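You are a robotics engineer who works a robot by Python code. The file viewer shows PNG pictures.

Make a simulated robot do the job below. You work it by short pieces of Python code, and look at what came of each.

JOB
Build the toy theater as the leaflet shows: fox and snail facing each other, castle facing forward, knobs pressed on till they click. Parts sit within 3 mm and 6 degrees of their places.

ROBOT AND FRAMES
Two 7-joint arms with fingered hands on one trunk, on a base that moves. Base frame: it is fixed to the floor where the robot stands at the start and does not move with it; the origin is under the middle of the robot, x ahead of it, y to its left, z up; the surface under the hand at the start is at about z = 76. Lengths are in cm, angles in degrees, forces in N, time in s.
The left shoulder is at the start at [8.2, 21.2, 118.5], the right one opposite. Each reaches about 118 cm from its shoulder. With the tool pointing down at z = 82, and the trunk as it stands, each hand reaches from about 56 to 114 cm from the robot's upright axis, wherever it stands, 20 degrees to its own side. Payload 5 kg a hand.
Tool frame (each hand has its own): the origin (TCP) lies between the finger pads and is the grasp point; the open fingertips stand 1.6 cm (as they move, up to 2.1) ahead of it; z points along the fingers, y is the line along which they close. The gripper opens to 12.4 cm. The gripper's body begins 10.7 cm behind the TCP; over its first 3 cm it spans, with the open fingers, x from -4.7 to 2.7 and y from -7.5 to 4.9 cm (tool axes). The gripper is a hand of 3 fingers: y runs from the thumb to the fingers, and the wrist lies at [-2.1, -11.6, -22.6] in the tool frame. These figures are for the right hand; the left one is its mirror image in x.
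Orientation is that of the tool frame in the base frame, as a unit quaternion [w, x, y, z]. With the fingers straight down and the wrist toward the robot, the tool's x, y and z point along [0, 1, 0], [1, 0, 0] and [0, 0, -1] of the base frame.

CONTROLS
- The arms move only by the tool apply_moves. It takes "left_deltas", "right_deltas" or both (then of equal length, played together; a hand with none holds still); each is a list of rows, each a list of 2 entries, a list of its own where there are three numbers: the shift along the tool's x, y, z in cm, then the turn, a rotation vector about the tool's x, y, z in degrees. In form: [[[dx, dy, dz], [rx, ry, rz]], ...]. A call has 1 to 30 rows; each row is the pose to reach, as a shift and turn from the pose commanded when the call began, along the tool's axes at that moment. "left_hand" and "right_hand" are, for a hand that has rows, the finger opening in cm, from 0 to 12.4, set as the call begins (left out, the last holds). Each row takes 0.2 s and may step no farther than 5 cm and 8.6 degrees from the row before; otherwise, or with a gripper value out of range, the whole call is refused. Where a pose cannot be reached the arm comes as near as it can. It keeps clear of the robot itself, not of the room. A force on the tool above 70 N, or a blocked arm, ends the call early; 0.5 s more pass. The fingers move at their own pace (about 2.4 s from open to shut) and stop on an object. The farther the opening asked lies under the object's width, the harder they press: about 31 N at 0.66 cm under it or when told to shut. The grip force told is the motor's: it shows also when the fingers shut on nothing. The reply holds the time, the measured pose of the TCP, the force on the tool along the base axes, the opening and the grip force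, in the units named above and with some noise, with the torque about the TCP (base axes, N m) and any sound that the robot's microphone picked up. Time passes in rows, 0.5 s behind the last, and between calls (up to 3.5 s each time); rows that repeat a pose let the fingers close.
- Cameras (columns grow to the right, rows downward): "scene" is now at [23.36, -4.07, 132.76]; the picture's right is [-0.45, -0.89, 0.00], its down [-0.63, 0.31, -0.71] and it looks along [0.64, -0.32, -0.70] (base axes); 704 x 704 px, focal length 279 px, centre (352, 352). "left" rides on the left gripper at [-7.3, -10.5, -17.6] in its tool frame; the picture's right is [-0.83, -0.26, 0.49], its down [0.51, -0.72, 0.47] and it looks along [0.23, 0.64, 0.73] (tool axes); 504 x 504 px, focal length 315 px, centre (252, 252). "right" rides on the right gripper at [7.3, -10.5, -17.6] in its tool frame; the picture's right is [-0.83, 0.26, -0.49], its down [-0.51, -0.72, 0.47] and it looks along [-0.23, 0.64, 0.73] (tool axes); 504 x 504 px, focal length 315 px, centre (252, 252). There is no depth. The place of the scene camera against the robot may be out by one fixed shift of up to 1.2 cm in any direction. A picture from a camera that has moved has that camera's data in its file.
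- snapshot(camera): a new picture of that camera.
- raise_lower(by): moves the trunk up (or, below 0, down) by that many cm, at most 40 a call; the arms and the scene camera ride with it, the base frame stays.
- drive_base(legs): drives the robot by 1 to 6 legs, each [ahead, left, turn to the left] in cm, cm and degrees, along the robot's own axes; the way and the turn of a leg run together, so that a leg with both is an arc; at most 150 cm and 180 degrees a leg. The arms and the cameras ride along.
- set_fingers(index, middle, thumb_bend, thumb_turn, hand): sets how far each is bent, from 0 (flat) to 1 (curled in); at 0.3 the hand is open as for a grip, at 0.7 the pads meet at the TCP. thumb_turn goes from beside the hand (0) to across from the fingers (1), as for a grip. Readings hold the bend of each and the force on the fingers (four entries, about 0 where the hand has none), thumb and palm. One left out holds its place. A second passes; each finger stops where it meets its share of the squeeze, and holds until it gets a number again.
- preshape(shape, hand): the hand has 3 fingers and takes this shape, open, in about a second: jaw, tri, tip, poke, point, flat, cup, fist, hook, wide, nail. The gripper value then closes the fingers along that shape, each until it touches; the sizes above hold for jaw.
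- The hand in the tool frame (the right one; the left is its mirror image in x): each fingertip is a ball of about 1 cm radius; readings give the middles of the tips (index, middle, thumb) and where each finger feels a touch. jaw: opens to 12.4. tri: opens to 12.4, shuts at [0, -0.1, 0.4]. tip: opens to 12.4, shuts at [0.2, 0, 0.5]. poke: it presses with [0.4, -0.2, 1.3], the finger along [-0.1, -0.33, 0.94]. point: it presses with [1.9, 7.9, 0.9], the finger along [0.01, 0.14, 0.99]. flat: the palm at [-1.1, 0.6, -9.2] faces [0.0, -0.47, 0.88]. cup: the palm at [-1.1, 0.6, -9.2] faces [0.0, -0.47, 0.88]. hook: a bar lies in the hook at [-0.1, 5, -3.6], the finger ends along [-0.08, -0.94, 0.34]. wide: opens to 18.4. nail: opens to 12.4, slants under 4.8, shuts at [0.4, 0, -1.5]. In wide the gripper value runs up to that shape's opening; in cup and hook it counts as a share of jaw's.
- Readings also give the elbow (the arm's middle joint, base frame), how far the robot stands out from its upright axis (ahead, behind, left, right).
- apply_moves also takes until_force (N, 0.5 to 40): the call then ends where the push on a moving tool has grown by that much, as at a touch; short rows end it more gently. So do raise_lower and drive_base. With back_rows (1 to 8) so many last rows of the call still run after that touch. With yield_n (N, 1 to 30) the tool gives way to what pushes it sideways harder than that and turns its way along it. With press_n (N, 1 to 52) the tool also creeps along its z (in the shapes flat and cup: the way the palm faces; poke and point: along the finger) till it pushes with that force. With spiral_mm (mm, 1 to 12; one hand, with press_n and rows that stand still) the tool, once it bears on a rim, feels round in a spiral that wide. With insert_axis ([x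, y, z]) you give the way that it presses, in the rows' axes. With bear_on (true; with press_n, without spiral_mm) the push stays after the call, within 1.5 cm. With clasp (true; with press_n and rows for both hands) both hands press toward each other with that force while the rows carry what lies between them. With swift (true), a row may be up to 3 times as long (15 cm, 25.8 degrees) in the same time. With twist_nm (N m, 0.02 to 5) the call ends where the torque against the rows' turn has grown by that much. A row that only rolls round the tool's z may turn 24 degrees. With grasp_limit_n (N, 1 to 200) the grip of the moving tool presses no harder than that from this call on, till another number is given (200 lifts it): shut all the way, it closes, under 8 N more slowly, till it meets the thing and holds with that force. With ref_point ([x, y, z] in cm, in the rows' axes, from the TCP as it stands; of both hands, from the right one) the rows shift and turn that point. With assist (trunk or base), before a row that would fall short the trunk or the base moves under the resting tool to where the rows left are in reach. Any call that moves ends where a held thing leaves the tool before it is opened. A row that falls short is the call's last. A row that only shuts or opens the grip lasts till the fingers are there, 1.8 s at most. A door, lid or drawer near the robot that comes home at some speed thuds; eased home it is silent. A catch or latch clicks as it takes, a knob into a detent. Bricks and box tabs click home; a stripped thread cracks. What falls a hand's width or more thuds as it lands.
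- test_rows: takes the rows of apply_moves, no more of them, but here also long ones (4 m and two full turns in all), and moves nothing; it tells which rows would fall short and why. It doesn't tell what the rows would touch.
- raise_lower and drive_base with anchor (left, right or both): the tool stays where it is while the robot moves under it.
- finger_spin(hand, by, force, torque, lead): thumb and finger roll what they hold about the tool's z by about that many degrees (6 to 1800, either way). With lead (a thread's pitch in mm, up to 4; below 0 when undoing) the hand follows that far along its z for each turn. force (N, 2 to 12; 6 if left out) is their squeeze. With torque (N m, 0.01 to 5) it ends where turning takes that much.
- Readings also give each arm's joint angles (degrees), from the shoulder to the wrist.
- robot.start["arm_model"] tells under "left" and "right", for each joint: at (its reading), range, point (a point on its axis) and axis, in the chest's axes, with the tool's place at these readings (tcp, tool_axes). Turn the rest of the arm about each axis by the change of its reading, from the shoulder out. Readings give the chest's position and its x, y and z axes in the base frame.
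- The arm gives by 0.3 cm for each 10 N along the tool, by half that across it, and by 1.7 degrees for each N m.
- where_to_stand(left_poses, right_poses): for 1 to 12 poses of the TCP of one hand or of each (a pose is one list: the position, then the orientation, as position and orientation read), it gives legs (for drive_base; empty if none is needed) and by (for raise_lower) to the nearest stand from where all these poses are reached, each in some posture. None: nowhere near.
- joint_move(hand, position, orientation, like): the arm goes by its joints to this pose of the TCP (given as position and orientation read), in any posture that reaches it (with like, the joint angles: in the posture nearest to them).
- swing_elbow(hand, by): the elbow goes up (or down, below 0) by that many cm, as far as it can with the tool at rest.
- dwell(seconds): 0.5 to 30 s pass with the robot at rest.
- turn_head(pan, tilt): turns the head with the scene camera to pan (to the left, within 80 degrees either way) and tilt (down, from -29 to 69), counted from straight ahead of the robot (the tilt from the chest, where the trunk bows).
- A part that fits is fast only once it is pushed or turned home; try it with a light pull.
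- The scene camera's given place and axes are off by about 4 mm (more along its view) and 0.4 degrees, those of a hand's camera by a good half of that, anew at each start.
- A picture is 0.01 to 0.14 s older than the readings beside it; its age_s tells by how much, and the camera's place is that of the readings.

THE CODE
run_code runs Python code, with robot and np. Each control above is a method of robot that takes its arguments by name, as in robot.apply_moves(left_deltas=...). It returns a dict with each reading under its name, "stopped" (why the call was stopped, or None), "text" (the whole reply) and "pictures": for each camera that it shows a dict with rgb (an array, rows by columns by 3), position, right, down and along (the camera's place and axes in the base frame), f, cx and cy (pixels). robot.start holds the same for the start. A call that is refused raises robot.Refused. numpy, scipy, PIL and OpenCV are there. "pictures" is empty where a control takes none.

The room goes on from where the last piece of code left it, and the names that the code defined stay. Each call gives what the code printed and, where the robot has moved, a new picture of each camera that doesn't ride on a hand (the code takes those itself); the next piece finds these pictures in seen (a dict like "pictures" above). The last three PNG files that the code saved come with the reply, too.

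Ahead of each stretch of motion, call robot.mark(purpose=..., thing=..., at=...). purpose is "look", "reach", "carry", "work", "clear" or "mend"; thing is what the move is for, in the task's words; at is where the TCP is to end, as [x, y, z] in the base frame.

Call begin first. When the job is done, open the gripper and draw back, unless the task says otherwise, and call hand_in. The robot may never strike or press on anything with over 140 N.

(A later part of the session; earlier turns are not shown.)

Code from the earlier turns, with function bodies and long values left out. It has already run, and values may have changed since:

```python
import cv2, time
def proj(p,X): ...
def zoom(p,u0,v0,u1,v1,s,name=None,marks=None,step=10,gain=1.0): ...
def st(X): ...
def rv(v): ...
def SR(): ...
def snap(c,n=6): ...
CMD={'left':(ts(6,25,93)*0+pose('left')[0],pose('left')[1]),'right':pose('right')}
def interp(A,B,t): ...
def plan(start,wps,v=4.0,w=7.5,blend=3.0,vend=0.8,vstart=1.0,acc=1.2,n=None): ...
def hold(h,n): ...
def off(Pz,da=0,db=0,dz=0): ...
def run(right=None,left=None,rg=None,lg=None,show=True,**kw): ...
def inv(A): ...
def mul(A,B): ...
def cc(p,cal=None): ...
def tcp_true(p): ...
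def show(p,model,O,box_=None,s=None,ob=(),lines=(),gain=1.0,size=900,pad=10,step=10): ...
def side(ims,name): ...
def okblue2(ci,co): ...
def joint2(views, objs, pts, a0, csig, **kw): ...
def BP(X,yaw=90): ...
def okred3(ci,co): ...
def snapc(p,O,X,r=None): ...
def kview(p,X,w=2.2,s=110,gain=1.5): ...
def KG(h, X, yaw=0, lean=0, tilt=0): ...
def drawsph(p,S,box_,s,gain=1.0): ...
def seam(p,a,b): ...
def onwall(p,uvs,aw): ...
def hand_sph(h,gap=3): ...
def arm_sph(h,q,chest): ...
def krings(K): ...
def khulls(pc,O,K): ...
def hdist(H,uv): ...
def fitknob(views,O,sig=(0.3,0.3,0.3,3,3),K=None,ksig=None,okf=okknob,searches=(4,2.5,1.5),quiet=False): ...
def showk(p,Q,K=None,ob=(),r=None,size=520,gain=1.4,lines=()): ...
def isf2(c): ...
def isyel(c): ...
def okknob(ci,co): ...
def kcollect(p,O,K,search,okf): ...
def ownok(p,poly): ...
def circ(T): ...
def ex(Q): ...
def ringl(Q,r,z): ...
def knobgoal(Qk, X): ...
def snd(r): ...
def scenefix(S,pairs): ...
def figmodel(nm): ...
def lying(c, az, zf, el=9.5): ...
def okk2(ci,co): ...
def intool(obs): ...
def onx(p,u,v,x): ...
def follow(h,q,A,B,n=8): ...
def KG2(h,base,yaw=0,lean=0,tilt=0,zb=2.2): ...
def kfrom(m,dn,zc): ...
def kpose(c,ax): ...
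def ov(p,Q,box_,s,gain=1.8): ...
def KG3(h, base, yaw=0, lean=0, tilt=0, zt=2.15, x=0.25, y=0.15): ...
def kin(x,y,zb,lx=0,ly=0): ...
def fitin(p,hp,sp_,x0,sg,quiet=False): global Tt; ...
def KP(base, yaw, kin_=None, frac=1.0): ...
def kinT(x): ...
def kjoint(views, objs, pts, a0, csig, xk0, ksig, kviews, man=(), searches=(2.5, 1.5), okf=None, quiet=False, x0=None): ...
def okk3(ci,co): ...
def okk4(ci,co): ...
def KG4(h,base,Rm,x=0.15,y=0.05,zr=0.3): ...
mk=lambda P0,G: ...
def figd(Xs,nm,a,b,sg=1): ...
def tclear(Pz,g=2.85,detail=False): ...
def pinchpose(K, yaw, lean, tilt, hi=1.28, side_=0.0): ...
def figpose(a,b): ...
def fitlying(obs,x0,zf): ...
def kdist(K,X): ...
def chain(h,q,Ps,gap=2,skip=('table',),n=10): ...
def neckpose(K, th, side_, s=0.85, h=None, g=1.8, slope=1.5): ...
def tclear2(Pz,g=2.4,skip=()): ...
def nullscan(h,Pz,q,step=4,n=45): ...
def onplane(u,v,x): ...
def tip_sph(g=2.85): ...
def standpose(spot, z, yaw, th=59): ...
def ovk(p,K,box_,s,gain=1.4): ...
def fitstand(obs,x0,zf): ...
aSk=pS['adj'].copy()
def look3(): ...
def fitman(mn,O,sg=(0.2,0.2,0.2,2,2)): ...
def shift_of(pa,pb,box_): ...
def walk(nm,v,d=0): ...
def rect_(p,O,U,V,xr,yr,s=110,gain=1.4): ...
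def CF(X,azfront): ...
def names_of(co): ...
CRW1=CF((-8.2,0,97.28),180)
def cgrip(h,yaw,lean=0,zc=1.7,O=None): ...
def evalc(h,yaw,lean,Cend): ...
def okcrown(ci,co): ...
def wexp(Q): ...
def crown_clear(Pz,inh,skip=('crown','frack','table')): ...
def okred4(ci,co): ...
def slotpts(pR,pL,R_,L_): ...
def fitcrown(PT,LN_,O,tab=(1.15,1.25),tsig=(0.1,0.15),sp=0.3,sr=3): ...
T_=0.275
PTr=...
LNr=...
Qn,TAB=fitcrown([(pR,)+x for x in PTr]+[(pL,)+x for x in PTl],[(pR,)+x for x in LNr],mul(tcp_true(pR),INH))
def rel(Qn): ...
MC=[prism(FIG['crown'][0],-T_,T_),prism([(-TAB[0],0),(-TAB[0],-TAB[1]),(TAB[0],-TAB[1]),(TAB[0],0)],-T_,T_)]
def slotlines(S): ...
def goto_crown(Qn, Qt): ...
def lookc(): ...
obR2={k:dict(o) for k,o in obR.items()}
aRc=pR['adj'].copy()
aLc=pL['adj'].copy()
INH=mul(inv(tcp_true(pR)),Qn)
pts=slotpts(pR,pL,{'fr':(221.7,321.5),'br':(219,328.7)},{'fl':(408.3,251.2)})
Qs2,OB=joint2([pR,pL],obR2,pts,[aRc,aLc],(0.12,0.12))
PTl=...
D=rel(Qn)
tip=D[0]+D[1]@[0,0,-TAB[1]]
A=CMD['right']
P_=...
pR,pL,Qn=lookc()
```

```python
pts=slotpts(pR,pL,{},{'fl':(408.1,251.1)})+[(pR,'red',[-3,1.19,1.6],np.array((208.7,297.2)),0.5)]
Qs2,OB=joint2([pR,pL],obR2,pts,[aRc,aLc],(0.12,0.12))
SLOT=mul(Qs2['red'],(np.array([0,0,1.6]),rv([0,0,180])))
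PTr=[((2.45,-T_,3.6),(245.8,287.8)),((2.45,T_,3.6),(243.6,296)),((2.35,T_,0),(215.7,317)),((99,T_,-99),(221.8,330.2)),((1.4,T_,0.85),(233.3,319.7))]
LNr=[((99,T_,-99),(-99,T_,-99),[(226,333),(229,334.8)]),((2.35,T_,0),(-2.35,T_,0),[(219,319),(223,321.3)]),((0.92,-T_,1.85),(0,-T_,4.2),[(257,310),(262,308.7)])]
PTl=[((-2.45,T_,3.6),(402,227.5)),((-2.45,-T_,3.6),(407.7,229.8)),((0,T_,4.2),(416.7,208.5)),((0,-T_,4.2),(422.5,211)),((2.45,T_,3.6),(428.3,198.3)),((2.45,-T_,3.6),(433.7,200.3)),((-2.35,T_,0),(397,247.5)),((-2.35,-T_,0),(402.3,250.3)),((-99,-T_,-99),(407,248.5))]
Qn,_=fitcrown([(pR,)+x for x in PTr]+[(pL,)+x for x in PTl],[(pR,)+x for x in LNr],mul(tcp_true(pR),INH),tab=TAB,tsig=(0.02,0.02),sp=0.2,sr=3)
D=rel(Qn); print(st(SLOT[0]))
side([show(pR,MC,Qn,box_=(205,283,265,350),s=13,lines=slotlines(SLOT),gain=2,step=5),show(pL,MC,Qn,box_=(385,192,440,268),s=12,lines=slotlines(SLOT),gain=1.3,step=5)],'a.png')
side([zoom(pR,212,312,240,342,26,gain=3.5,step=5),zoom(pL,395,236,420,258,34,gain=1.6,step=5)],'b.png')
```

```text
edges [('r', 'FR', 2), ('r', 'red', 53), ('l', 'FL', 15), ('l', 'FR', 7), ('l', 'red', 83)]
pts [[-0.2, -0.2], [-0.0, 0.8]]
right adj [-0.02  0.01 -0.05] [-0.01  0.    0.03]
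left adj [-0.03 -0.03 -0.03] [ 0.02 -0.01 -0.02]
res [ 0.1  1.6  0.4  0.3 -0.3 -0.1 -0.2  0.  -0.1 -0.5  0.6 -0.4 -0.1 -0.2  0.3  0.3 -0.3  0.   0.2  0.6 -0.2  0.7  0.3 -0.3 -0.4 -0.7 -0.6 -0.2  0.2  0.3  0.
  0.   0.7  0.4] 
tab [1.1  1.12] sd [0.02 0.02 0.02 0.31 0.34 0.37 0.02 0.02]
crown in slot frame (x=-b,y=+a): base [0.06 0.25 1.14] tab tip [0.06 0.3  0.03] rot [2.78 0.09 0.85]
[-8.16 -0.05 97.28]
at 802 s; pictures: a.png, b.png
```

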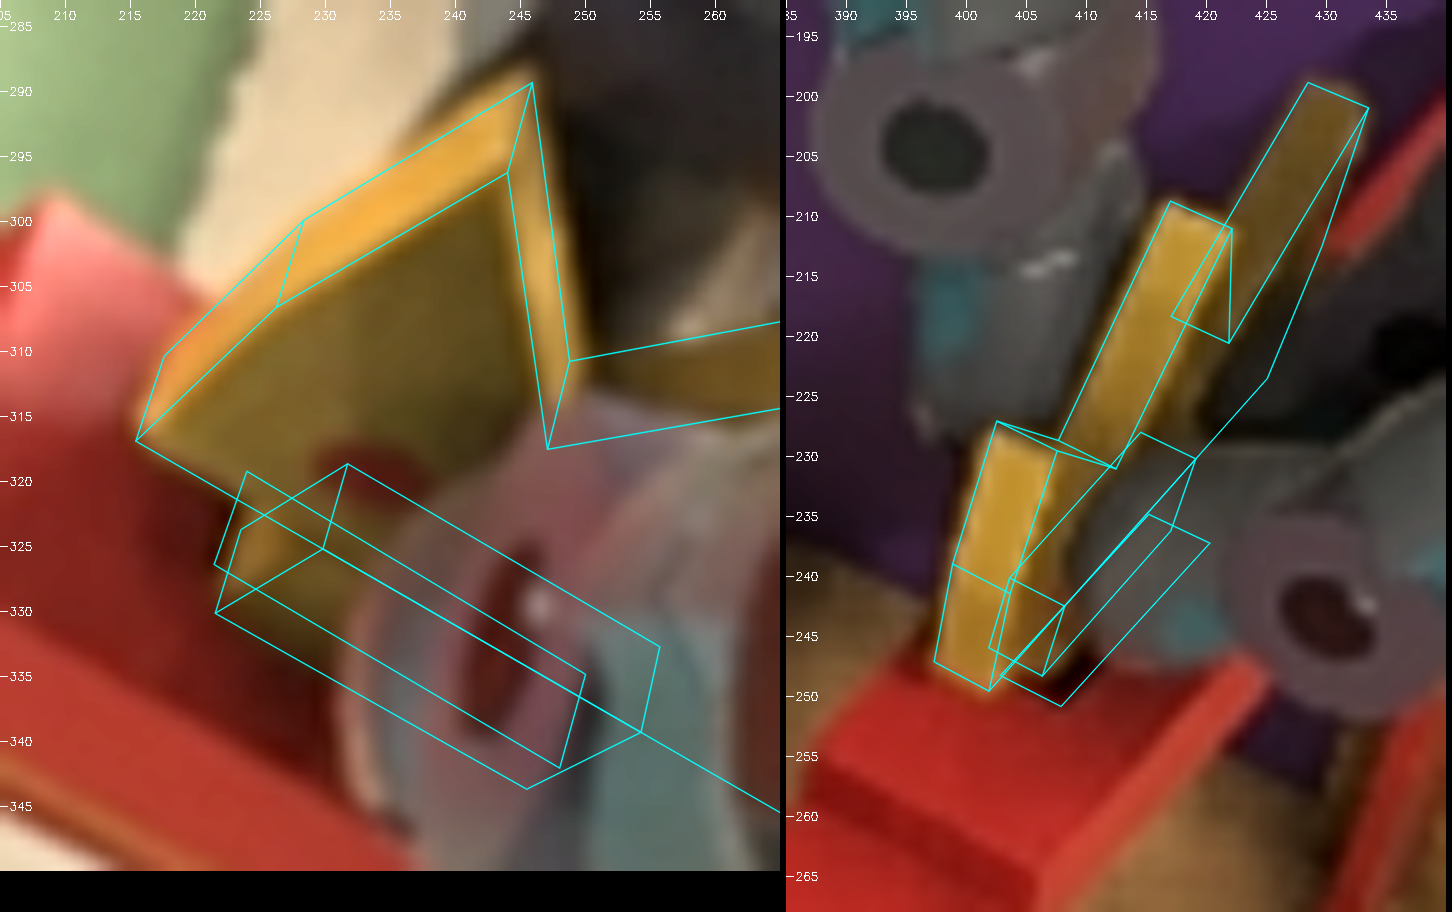

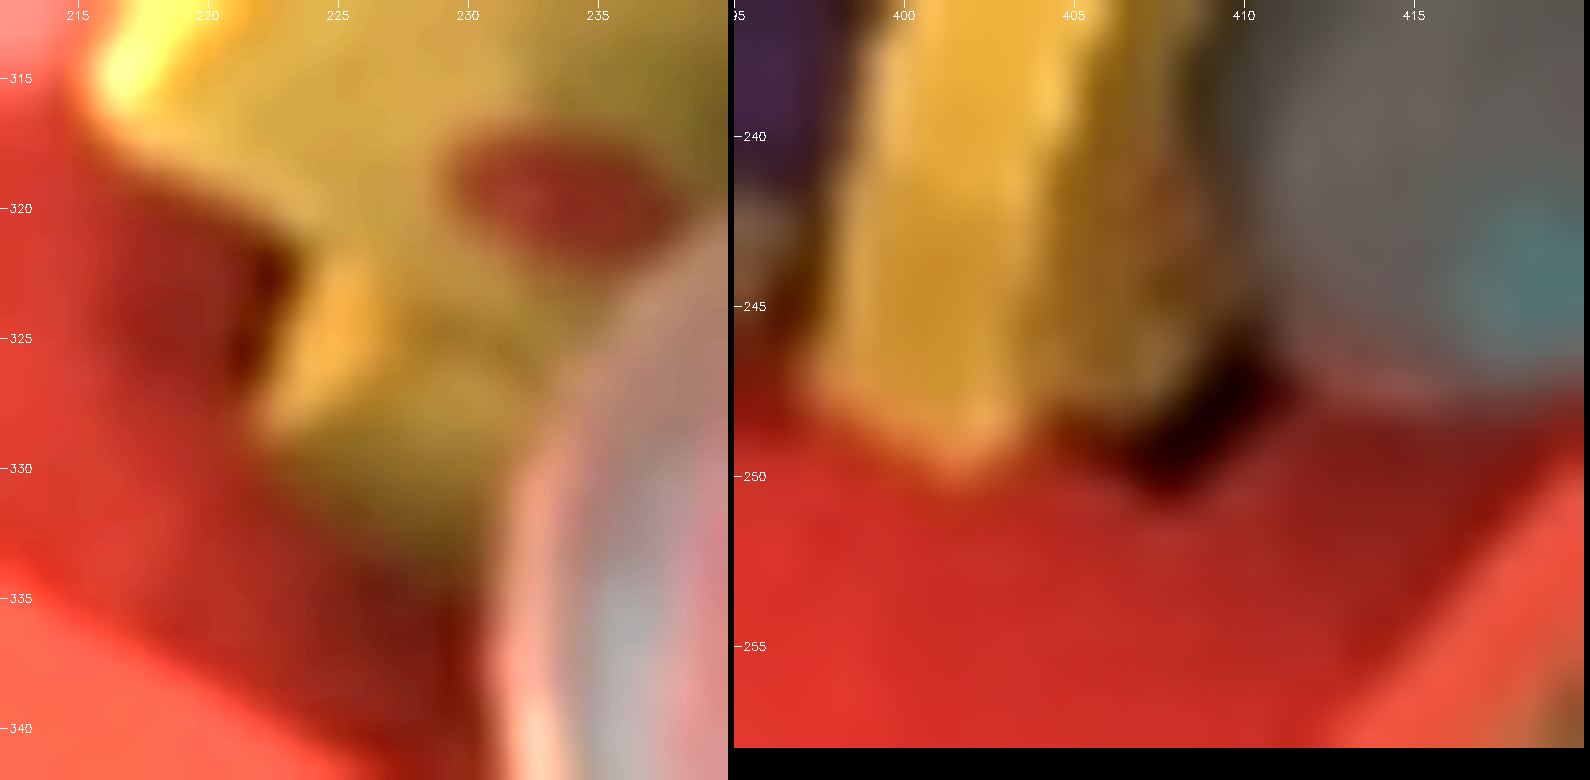

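```python
aRc=pR['adj'].copy(); aLc=pL['adj'].copy(); INH=mul(inv(tcp_true(pR)),Qn)
A=CMD['right']; tipw=Qn[0]+Qn[1]@[0,0,-TAB[1]]; tipr=tipw+(A[0]-tcp_true(pR)[0])
Rc_=SLOT[1]@rv([-2.0,0,-0.6])@SLOT[1].T
B_=(tipr+Rc_@(A[0]-tipr),Rc_@A[1])
P_=[off(A,0,0,0.25),off(interp(A,B_,0.5),0,0.02,0.55),off(B_,0,0.04,0.72),off(B_,-0.06,0.04,0.6),off(B_,-0.11,0.04,0.4),off(B_,-0.13,0.04,0.25),off(B_,-0.13,0.04,0.18)]
r=run(right=P_,until_force=2.5)
pR,pL,Qn=lookc()
```

```text
right at [ -8.15  -0.44 100.61] err [-0.09 -0.03 -0.07] rot [-0.38 -0.04  0.1 ]
t 803.6 stopped: None
  right F [-0.37  0.2  -0.3 ] T [ 0.02 -0.    0.  ] gap 0.29 grip 10.4 [6.4, 3.3, 0.0, 0.1, 9.8, 0.0] tips [[0.75, 0.79, 0.49], [-1.66, 0.96, 0.5], [-0.09, -1.25, 0.34]] touch [[0.79, 0.08, 0.39], [-1.6, 0.14, 0.45], [0.01, -0.52, 0.45]]
     q [96.3, 24.2, -95.5, 86.7, 122.7, -95.8, -118.5] [(1.7, 'redk'), (16.7, 'wall')]
crown in slot frame (x=-b,y=+a): base [0.06 0.06 1.25] tab tip [0.07 0.08 0.14] rot [ 0.82 -0.29  0.35]
at 804 s; pictures: scene, a.png, b.png
```

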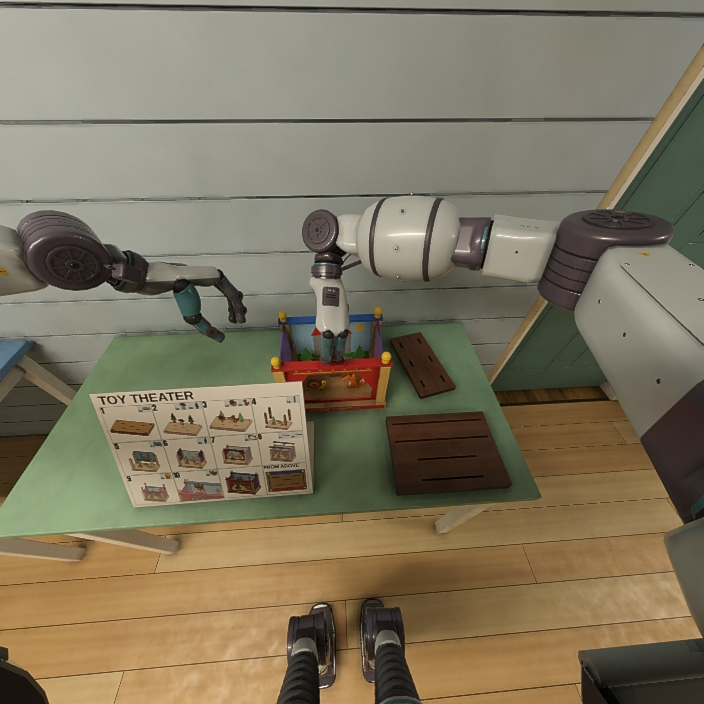

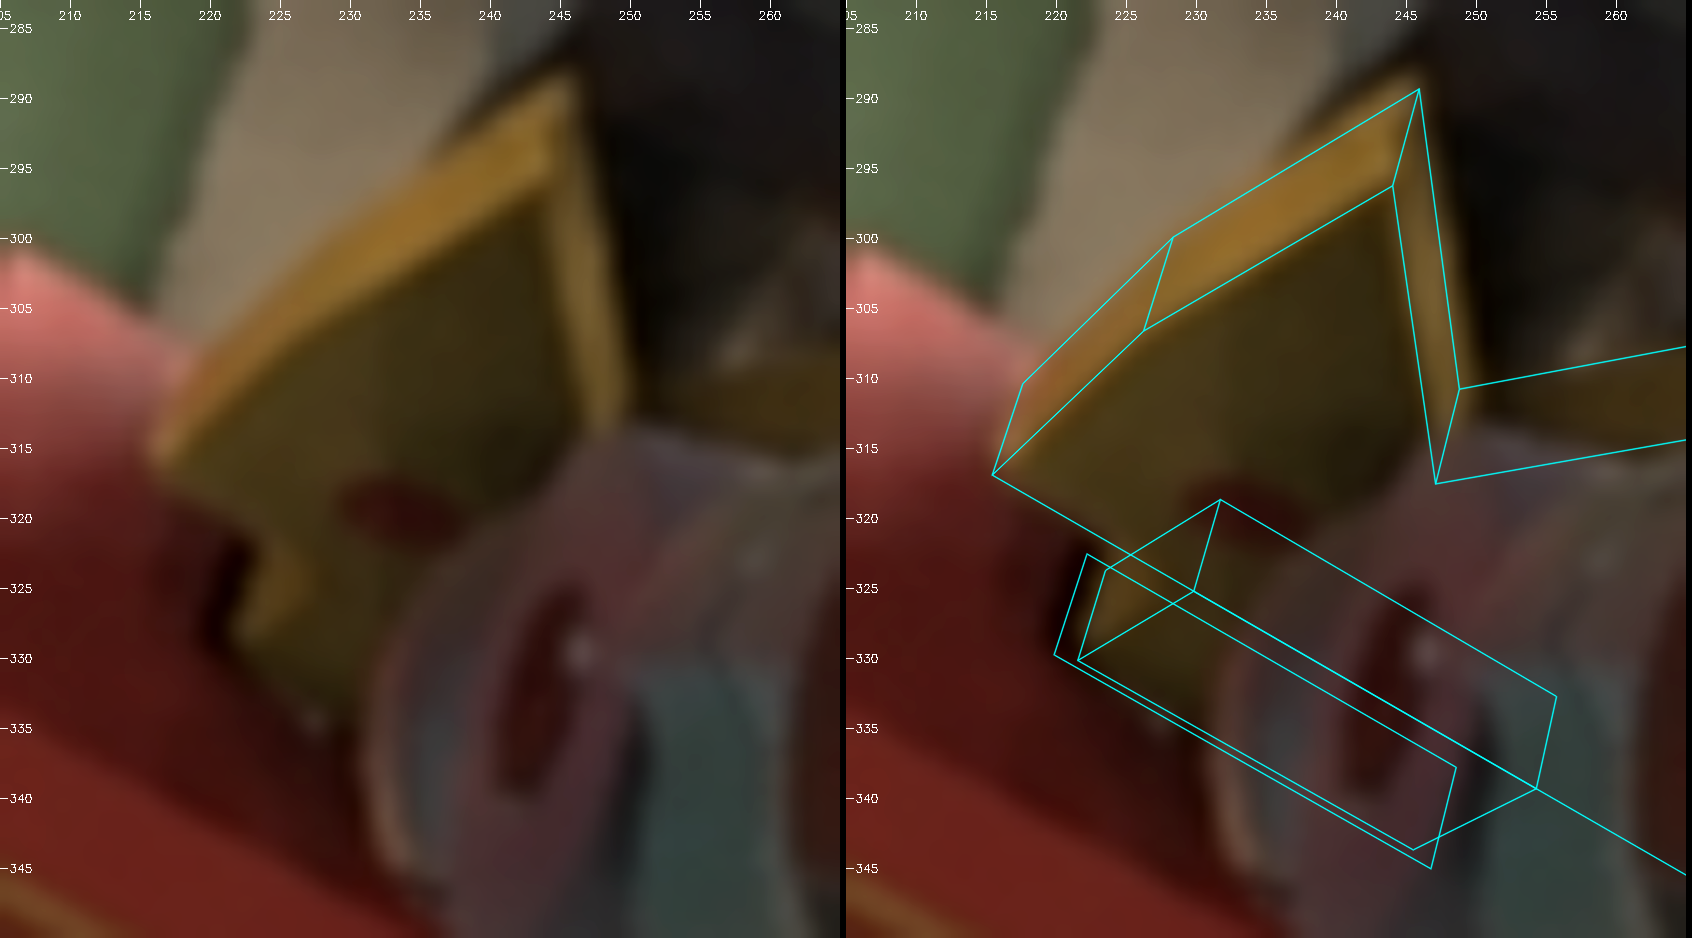

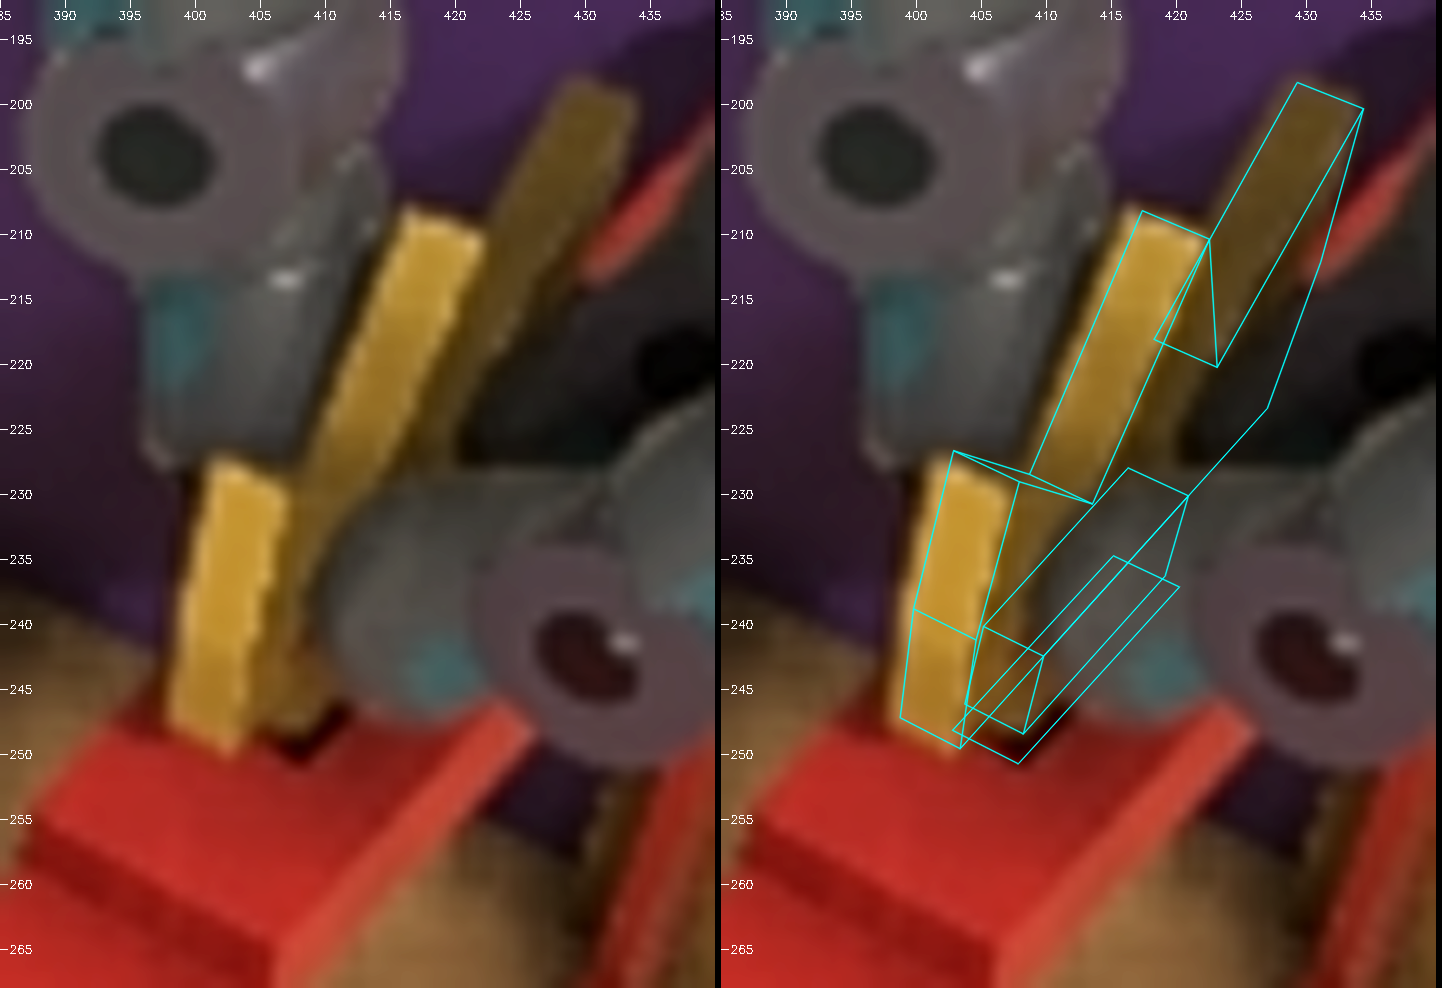

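```python
pts=slotpts(pR,pL,{'br':(219.3,329.7),'fr':(221.9,322.2)},{'fl':(408.2,251.1)})+[(pR,'red',[-3,1.19,1.6],np.array((205.8,300.2)),0.6)]
Qs2,OB=joint2([pR,pL],obR2,pts,[aRc,aLc],(0.12,0.12))
SLOT=mul(Qs2['red'],(np.array([0,0,1.6]),rv([0,0,180])))
PTl=[((-2.45,T_,3.6),(401.8,227)),((-2.45,-T_,3.6),(407.5,229.5)),((0,T_,4.2),(416.3,207.7)),((0,-T_,4.2),(422.4,210)),((2.45,T_,3.6),(428.8,197.7)),((2.45,-T_,3.6),(434,199.7)),((-2.35,T_,0),(397.8,247.5)),((-2.35,-T_,0),(403,250.3)),((-99,-T_,-99),(408,248.7))]
Qn,_=fitcrown([(pR,)+x for x in PTr]+[(pL,)+x for x in PTl],[(pR,)+x for x in LNr],mul(tcp_true(pR),INH),tab=TAB,tsig=(0.02,0.02),sp=0.2,sr=0.7)
D=rel(Qn); print(st(SLOT[0]))
side([zoom(pR,212,312,240,342,26,gain=3.5,step=5),zoom(pL,395,236,420,258,34,gain=1.6,step=5)],'b.png')
```

```text
edges [('r', 'FR', 1), ('r', 'red', 99), ('l', 'FL', 12), ('l', 'FR', 7), ('l', 'red', 75)]
pts [[0.3, -1.0], [0.0, -0.7], [-0.1, -0.1], [0.4, 0.3]]
right adj [0.04 0.   0.01] [ 0.1  -0.06 -0.03]
left adj [0.01 0.01 0.04] [-0.01 -0.    0.01]
res [ 0.2  1.5  0.5  0.2 -0.2 -0.  -0.2  0.1 -0.1 -0.4  0.5 -0.4 -0.2 -0.6  0.5  0.5 -0.4  0.4 -0.   0.7 -0.2  0.7  0.3 -0.4 -0.3 -0.8 -0.4 -0.3  0.2  0.3 -0.
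 -0.   0.7  0.4] 
tab [1.1  1.12] sd [0.02 0.02 0.02 0.29 0.31 0.33 0.02 0.02]
crown in slot frame (x=-b,y=+a): base [0.03 0.14 1.28] tab tip [0.03 0.16 0.17] rot [ 0.95 -0.15  0.29]
[-8.17 -0.06 97.28]
at 804 s; pictures: b.png
```

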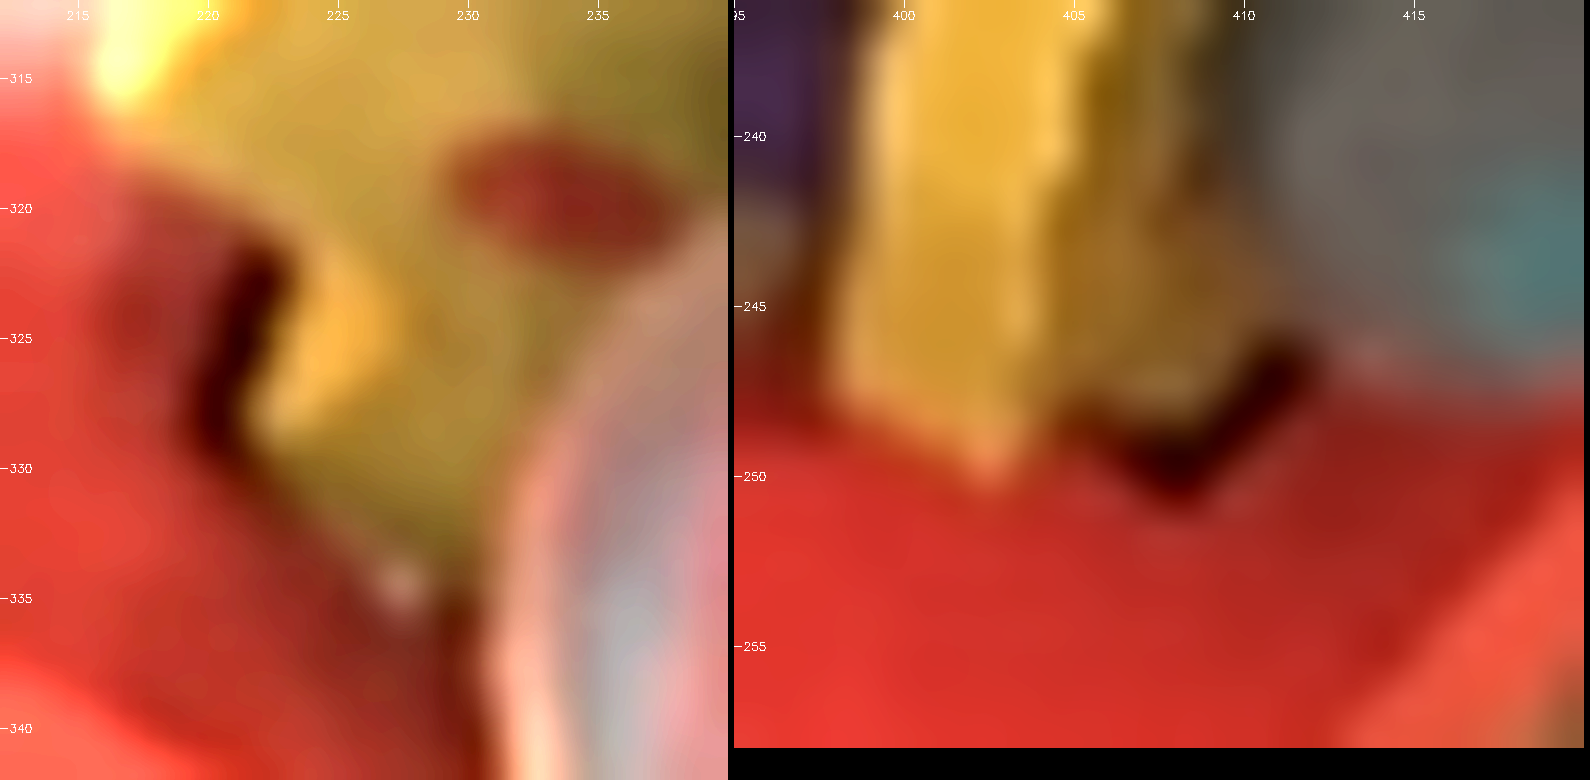

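```python
aRc=pR['adj'].copy(); aLc=pL['adj'].copy(); INH=mul(inv(tcp_true(pR)),Qn); pR_prev,pL_prev=pR,pL
A=CMD['right']
r=run(right=[off(A,-0.06,0.01,-0.04),off(A,-0.11,0.02,-0.09)],until_force=2.5)
pR,pL,Qn=lookc()
print('crown shift in left',shift_of(pL_prev,pL,(399,206,424,240)),'beam',shift_of(pL_prev,pL,(385,252,425,275)),'beam in right',shift_of(pR_prev,pR,(190,295,213,345)))
side([zoom(pR,212,312,240,342,26,gain=3.5,step=5),zoom(pL,395,236,420,258,34,gain=1.6,step=5)],'b.png')
Jl=np.array([proj(cc(pL),Qn[0]+SR()@d_*0.1)-proj(cc(pL),Qn[0]) for d_ in np.eye(3)])*10; Jr=np.array([proj(cc(pR),SLOT[0]-SR()@d_*0.1)-proj(cc(pR),SLOT[0]) for d_ in np.eye(3)])*10; print(Jl,Jr)
```

```text
right at [ -8.29  -0.5  100.74] err [-0.03 -0.07  0.22] rot [ 0.03 -0.06  0.11]
t 804.3 stopped: None
  right F [-0.18  0.26 -0.1 ] T [ 0.   -0.04 -0.03] gap 0.26 grip 9.9 [6.2, 3.3, 0.0, 0.0, 9.3, 0.1] tips [[0.75, 0.79, 0.49], [-1.51, 0.95, 0.49], [-0.01, -1.35, 0.34]] touch [[0.82, 0.06, 0.54], [-1.54, 0.23, 0.38], [-0.02, -0.5, 0.33]]
     q [96.2, 24.3, -95.5, 86.9, 122.6, -95.6, -118.4] [(1.6, 'redk'), (16.8, 'wall')]
crown in slot frame (x=-b,y=+a): base [0.08 0.01 1.42] tab tip [0.08 0.03 0.3 ] rot [ 1.01 -0.11  0.4 ]
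crown shift in left (array([0.8 , 0.96]), 0.982) beam (array([-0.09,  0.07]), 0.993) beam in right (array([0.49, 0.54]), 0.98)
[[-8.44 -4.  ]
 [-5.07  5.51]
 [ 1.44 -5.71]] [[  3.35 -11.63]
 [-10.64  -6.09]
 [ -7.22   3.89]]
at 804 s; pictures: scene, a.png, b.png
```

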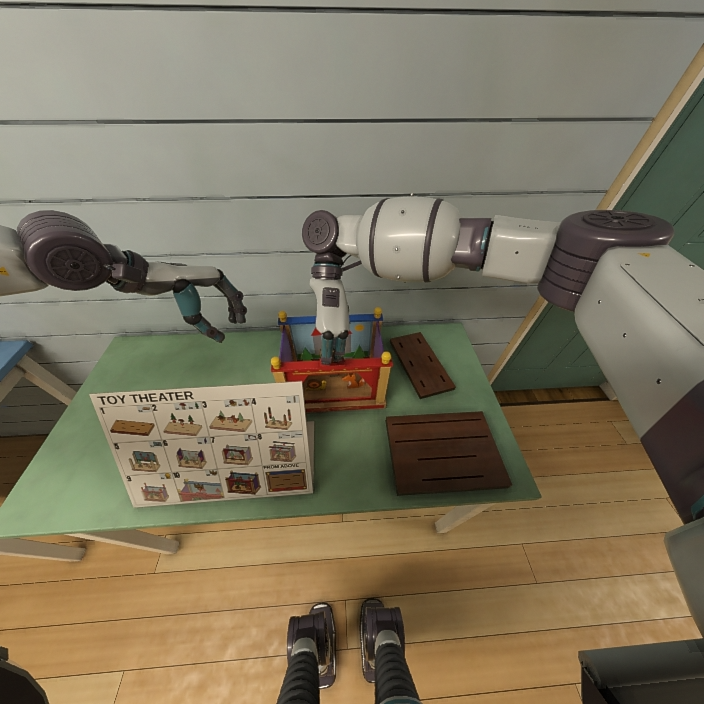

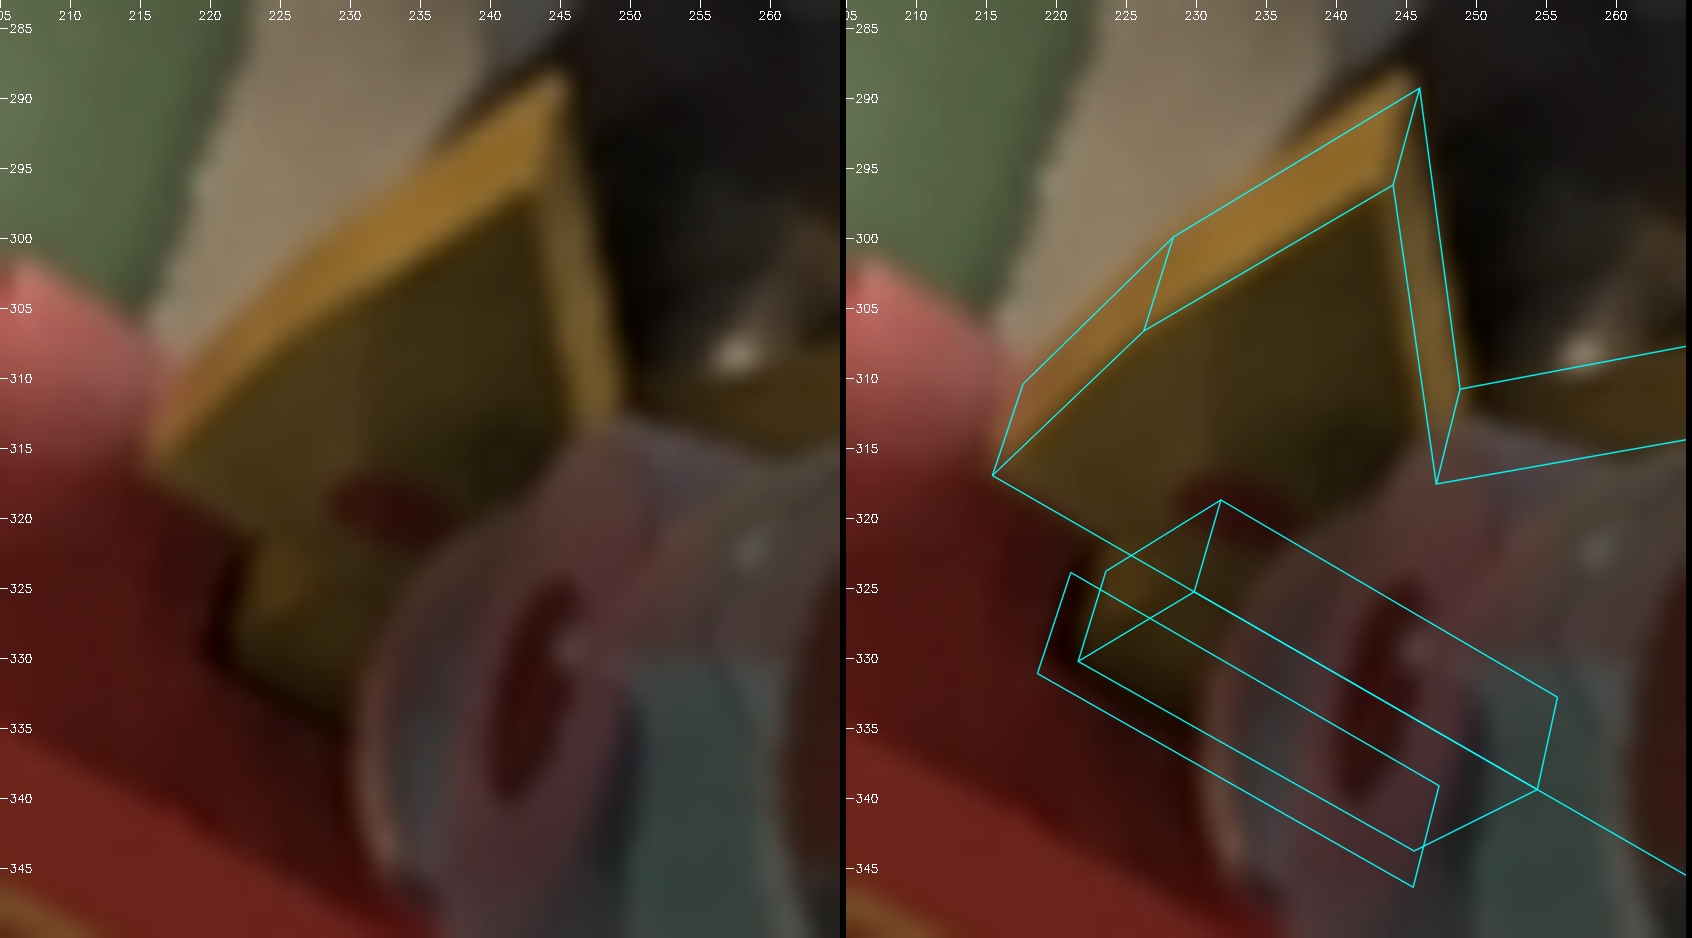

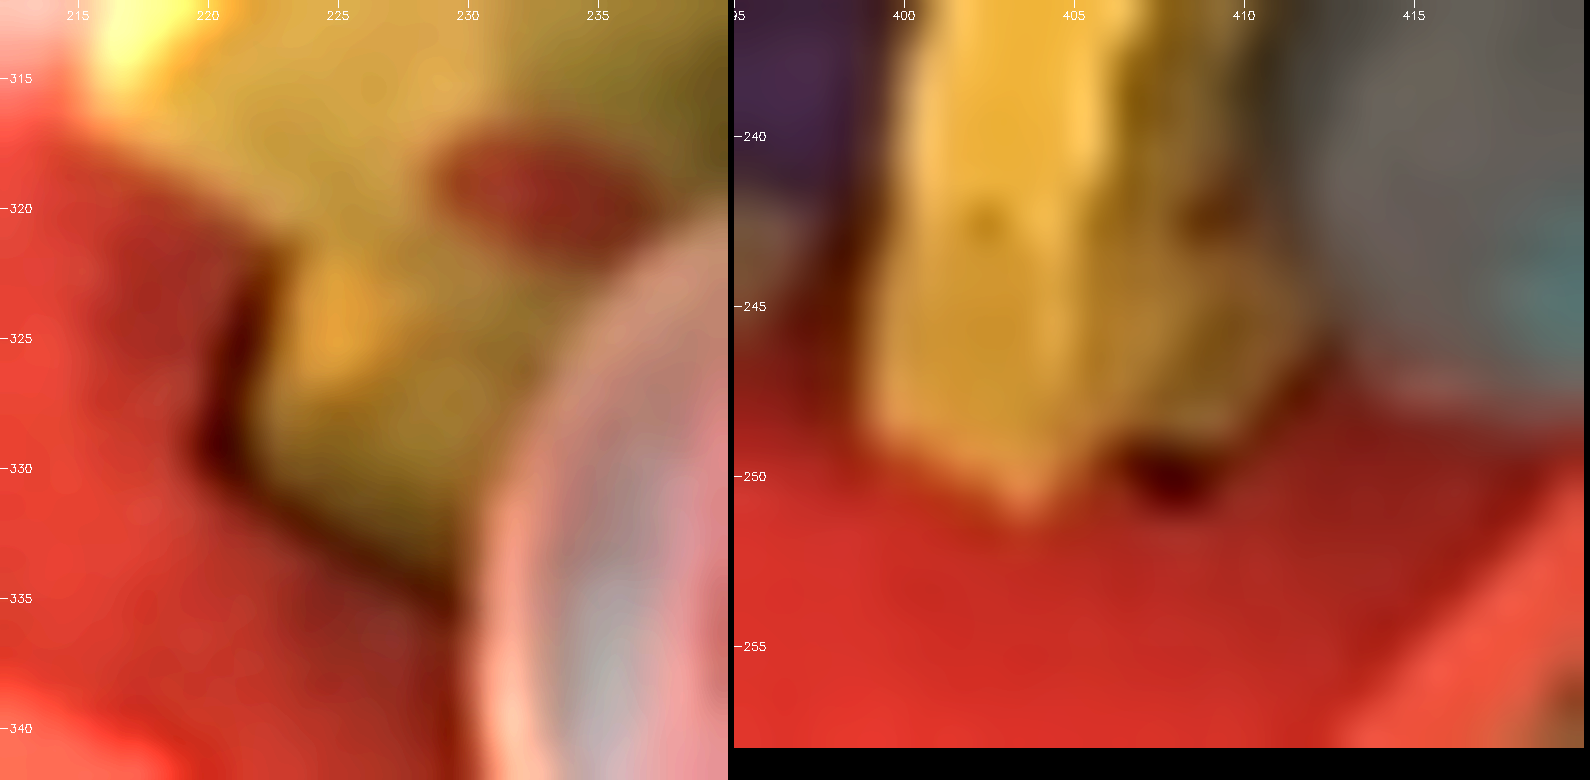

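```python
A=CMD['right']
P_=[off(A,0,0.01,-z) for z in (0.08,0.18,0.3,0.45,0.62,0.8,0.95,1.08,1.2,1.32,1.44)]
r=run(right=P_,until_force=3)
pR,pL,Qn=lookc()
```

```text
right at [-8.3  -0.28 99.44] err [-0.01  0.2   0.14] rot [ 0.    0.06 -0.08]
t 807.2 stopped: stopped in row 11 (right hand): the force on the tool changed by as much as was asked; the commanded pose now lies on the row's line, as far along as the tool got
  * stopped in row 11 (right hand) the force on the tool changed by as much as was asked; the commanded pose now lies on the row's line, as far along as the tool got
  right F [-0.56  0.15  1.4 ] T [ 0.02 -0.    0.02] gap 0.26 grip 10.3 [6.4, 3.4, 0.0, 0.0, 10.0, 0.0] tips [[0.75, 0.79, 0.49], [-1.51, 0.96, 0.39], [-0.01, -1.35, 0.34]] touch [[0.8, 0.11, 0.48], [-1.47, 0.25, 0.45], [0.03, -0.54, 0.39]]
     q [95.2, 24.1, -95.5, 86.4, 121.7, -95.3, -118.8] [(0.4, 'redk'), (16.8, 'wall')]
crown in slot frame (x=-b,y=+a): base [-0.13  0.    0.12] tab tip [-0.13  0.02 -0.99] rot [ 0.94 -0.11  0.32]
at 807 s; pictures: scene, a.png, b.png
```

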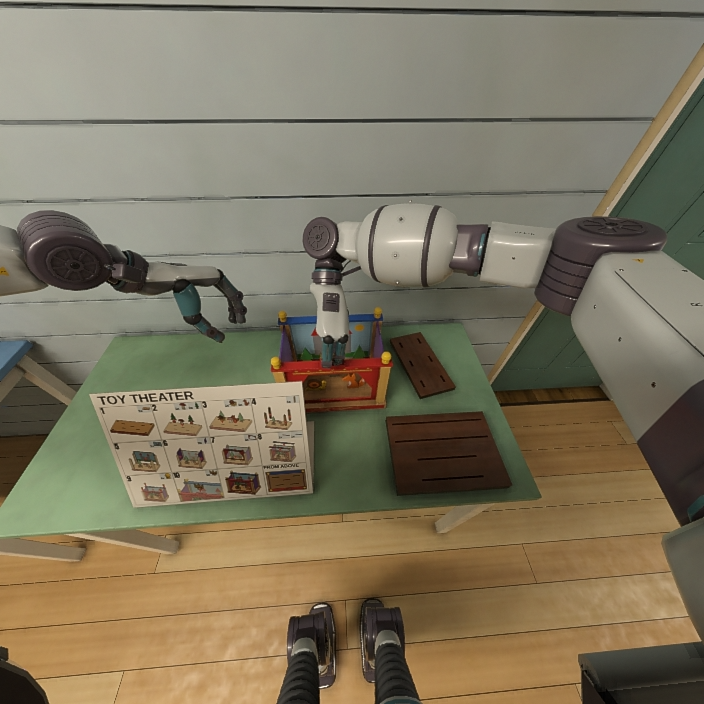

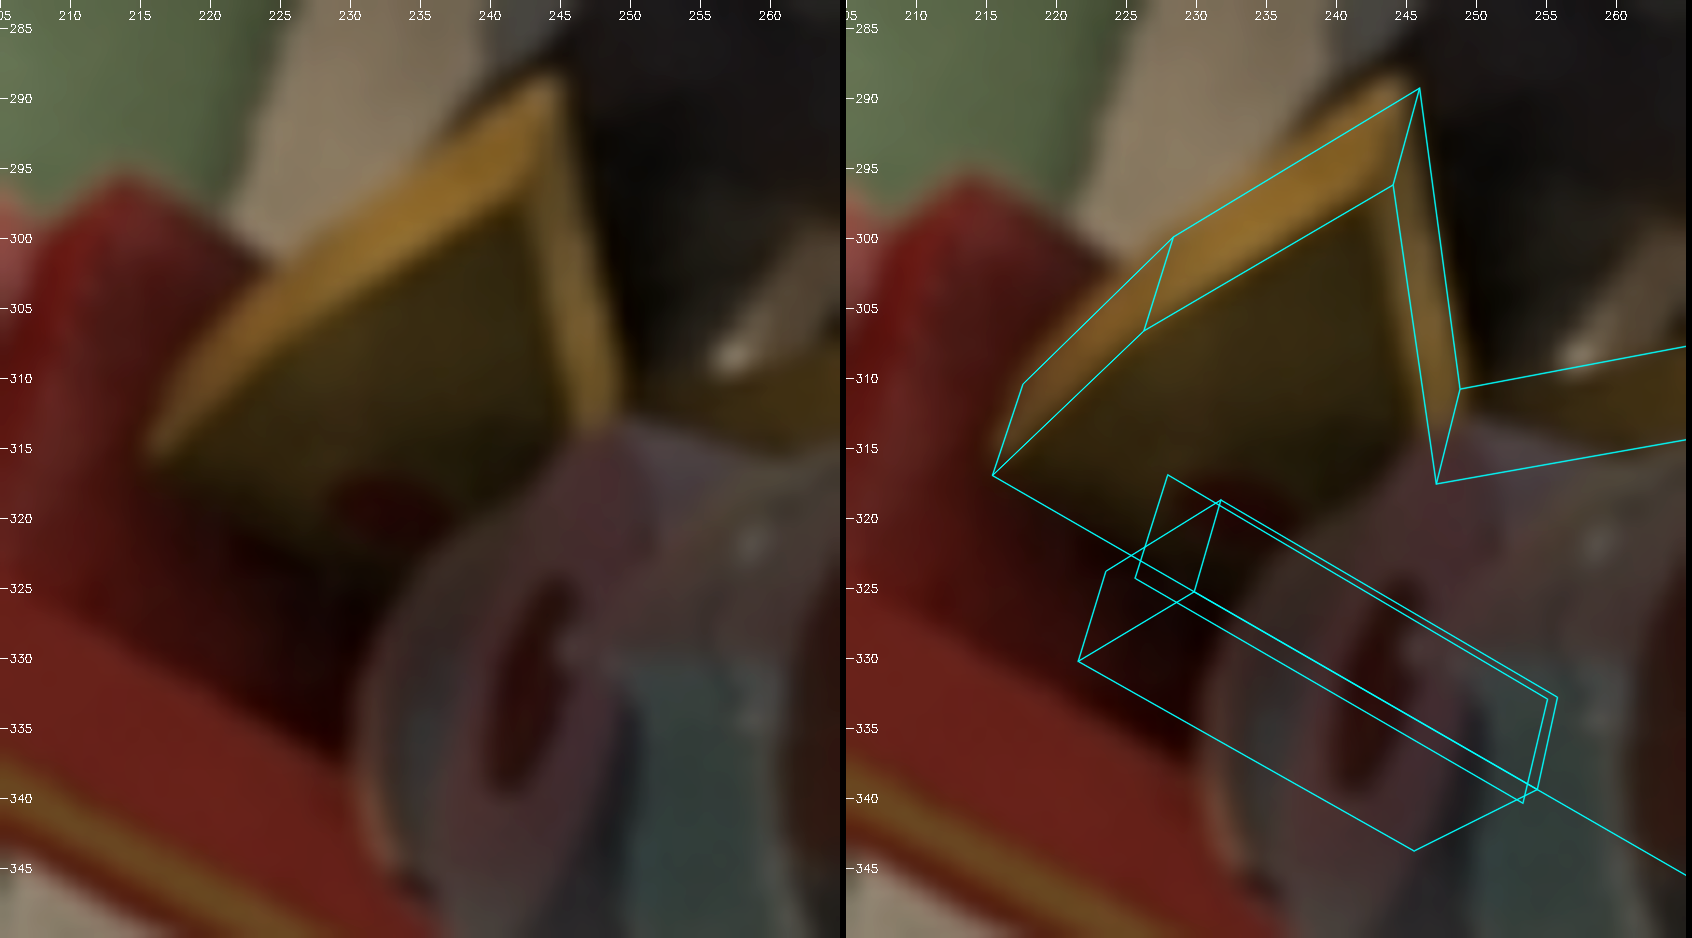

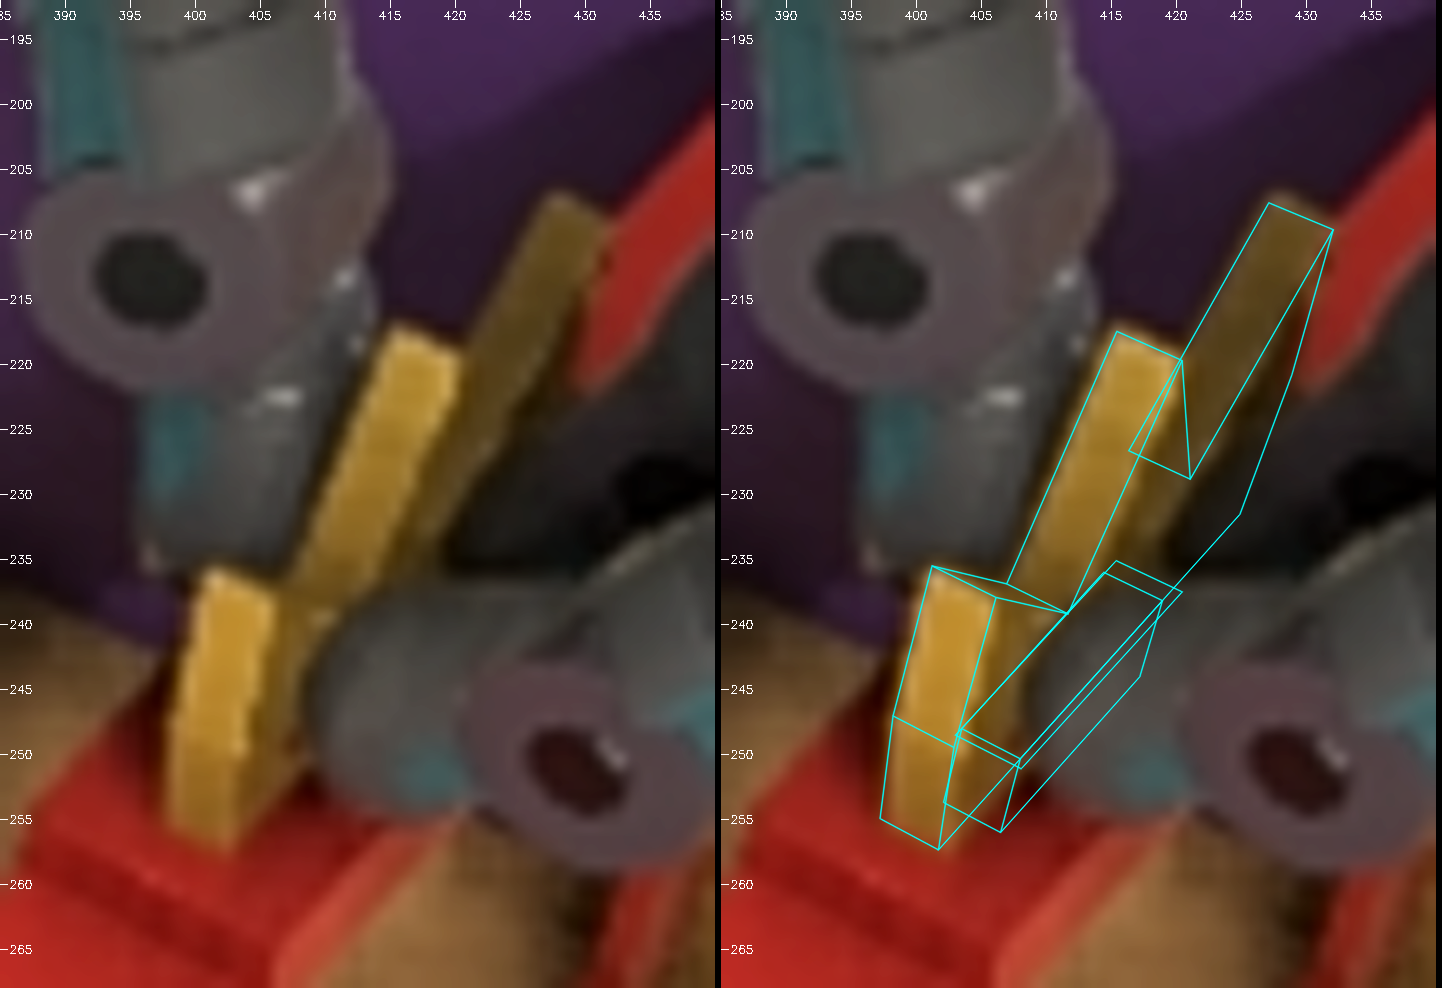

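```python
A=CMD['right']
robot.mark(purpose='clear',thing='crown',at=[float(x) for x in off(A,0,-3,8)[0]])
r=run(right=hold('right',3),rg=3.4)
A=CMD['right']
P_=plan(A,[off(A,0,0,5.5),off(A,0,-3,8)],v=1.8,vstart=0.5,vend=0.8,blend=1.5,acc=0.6)
r=run(right=P_)
pR=snap('right',6); pL=snap('left',6); pS=snap('scene'); pR['adj']=aRc.copy(); pL['adj']=aLc.copy(); pS['adj']=aSk.copy()
Qf=(SLOT[0],CRW1[1])
side([show(pR,MC[:1],Qf,gain=1.3,pad=20,size=620),show(pL,MC[:1],Qf,gain=1.3,pad=20,size=620),show(pS,MC[:1],Qf,gain=1.3,pad=10,size=620)],'a.png')
side([cv2.resize(p['rgb'],None,fx=1.9,fy=1.9,interpolation=cv2.INTER_CUBIC) for p in (pR,pL)],'b.png')
```

```text
right at [-8.31 -0.29 99.43] err [-0.01 -0.01 -0.01] rot [-0.01 -0.    0.  ]
t 809.2 stopped: None
  right F [-0.16 -0.03  0.32] T [ 0.03 -0.03  0.  ] gap 3.36 grip 0.1 [0.0, 0.1, 0.0, 0.0, 0.1, 0.0] tips [[0.79, 2.67, 0.54], [-1.5, 2.72, 0.58], [0.04, -2.79, 0.35]] touch None
     q [95.2, 24.1, -95.6, 86.4, 121.7, -95.3, -118.9] [(0.7, 'redk'), (16.8, 'wall')]
right at [ -8.28  -3.23 107.25] err [ 0.03  0.06 -0.18] rot [ 0.12 -0.08 -0.04]
t 811.0 stopped: None
  right F [-0.39  0.62  0.1 ] T [-0.03  0.   -0.03] gap 3.36 grip 0.1 [0.0, 0.1, 0.0, 0.1, 0.0, 0.0] tips [[0.79, 2.67, 0.54], [-1.5, 2.72, 0.58], [0.04, -2.79, 0.35]] touch None
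     q [99.9, 28.1, -92.6, 90.2, 125.7, -99.7, -116.4] [(8.3, 'redk'), (16.8, 'wall')]
at 811 s; pictures: scene, a.png, b.png
```

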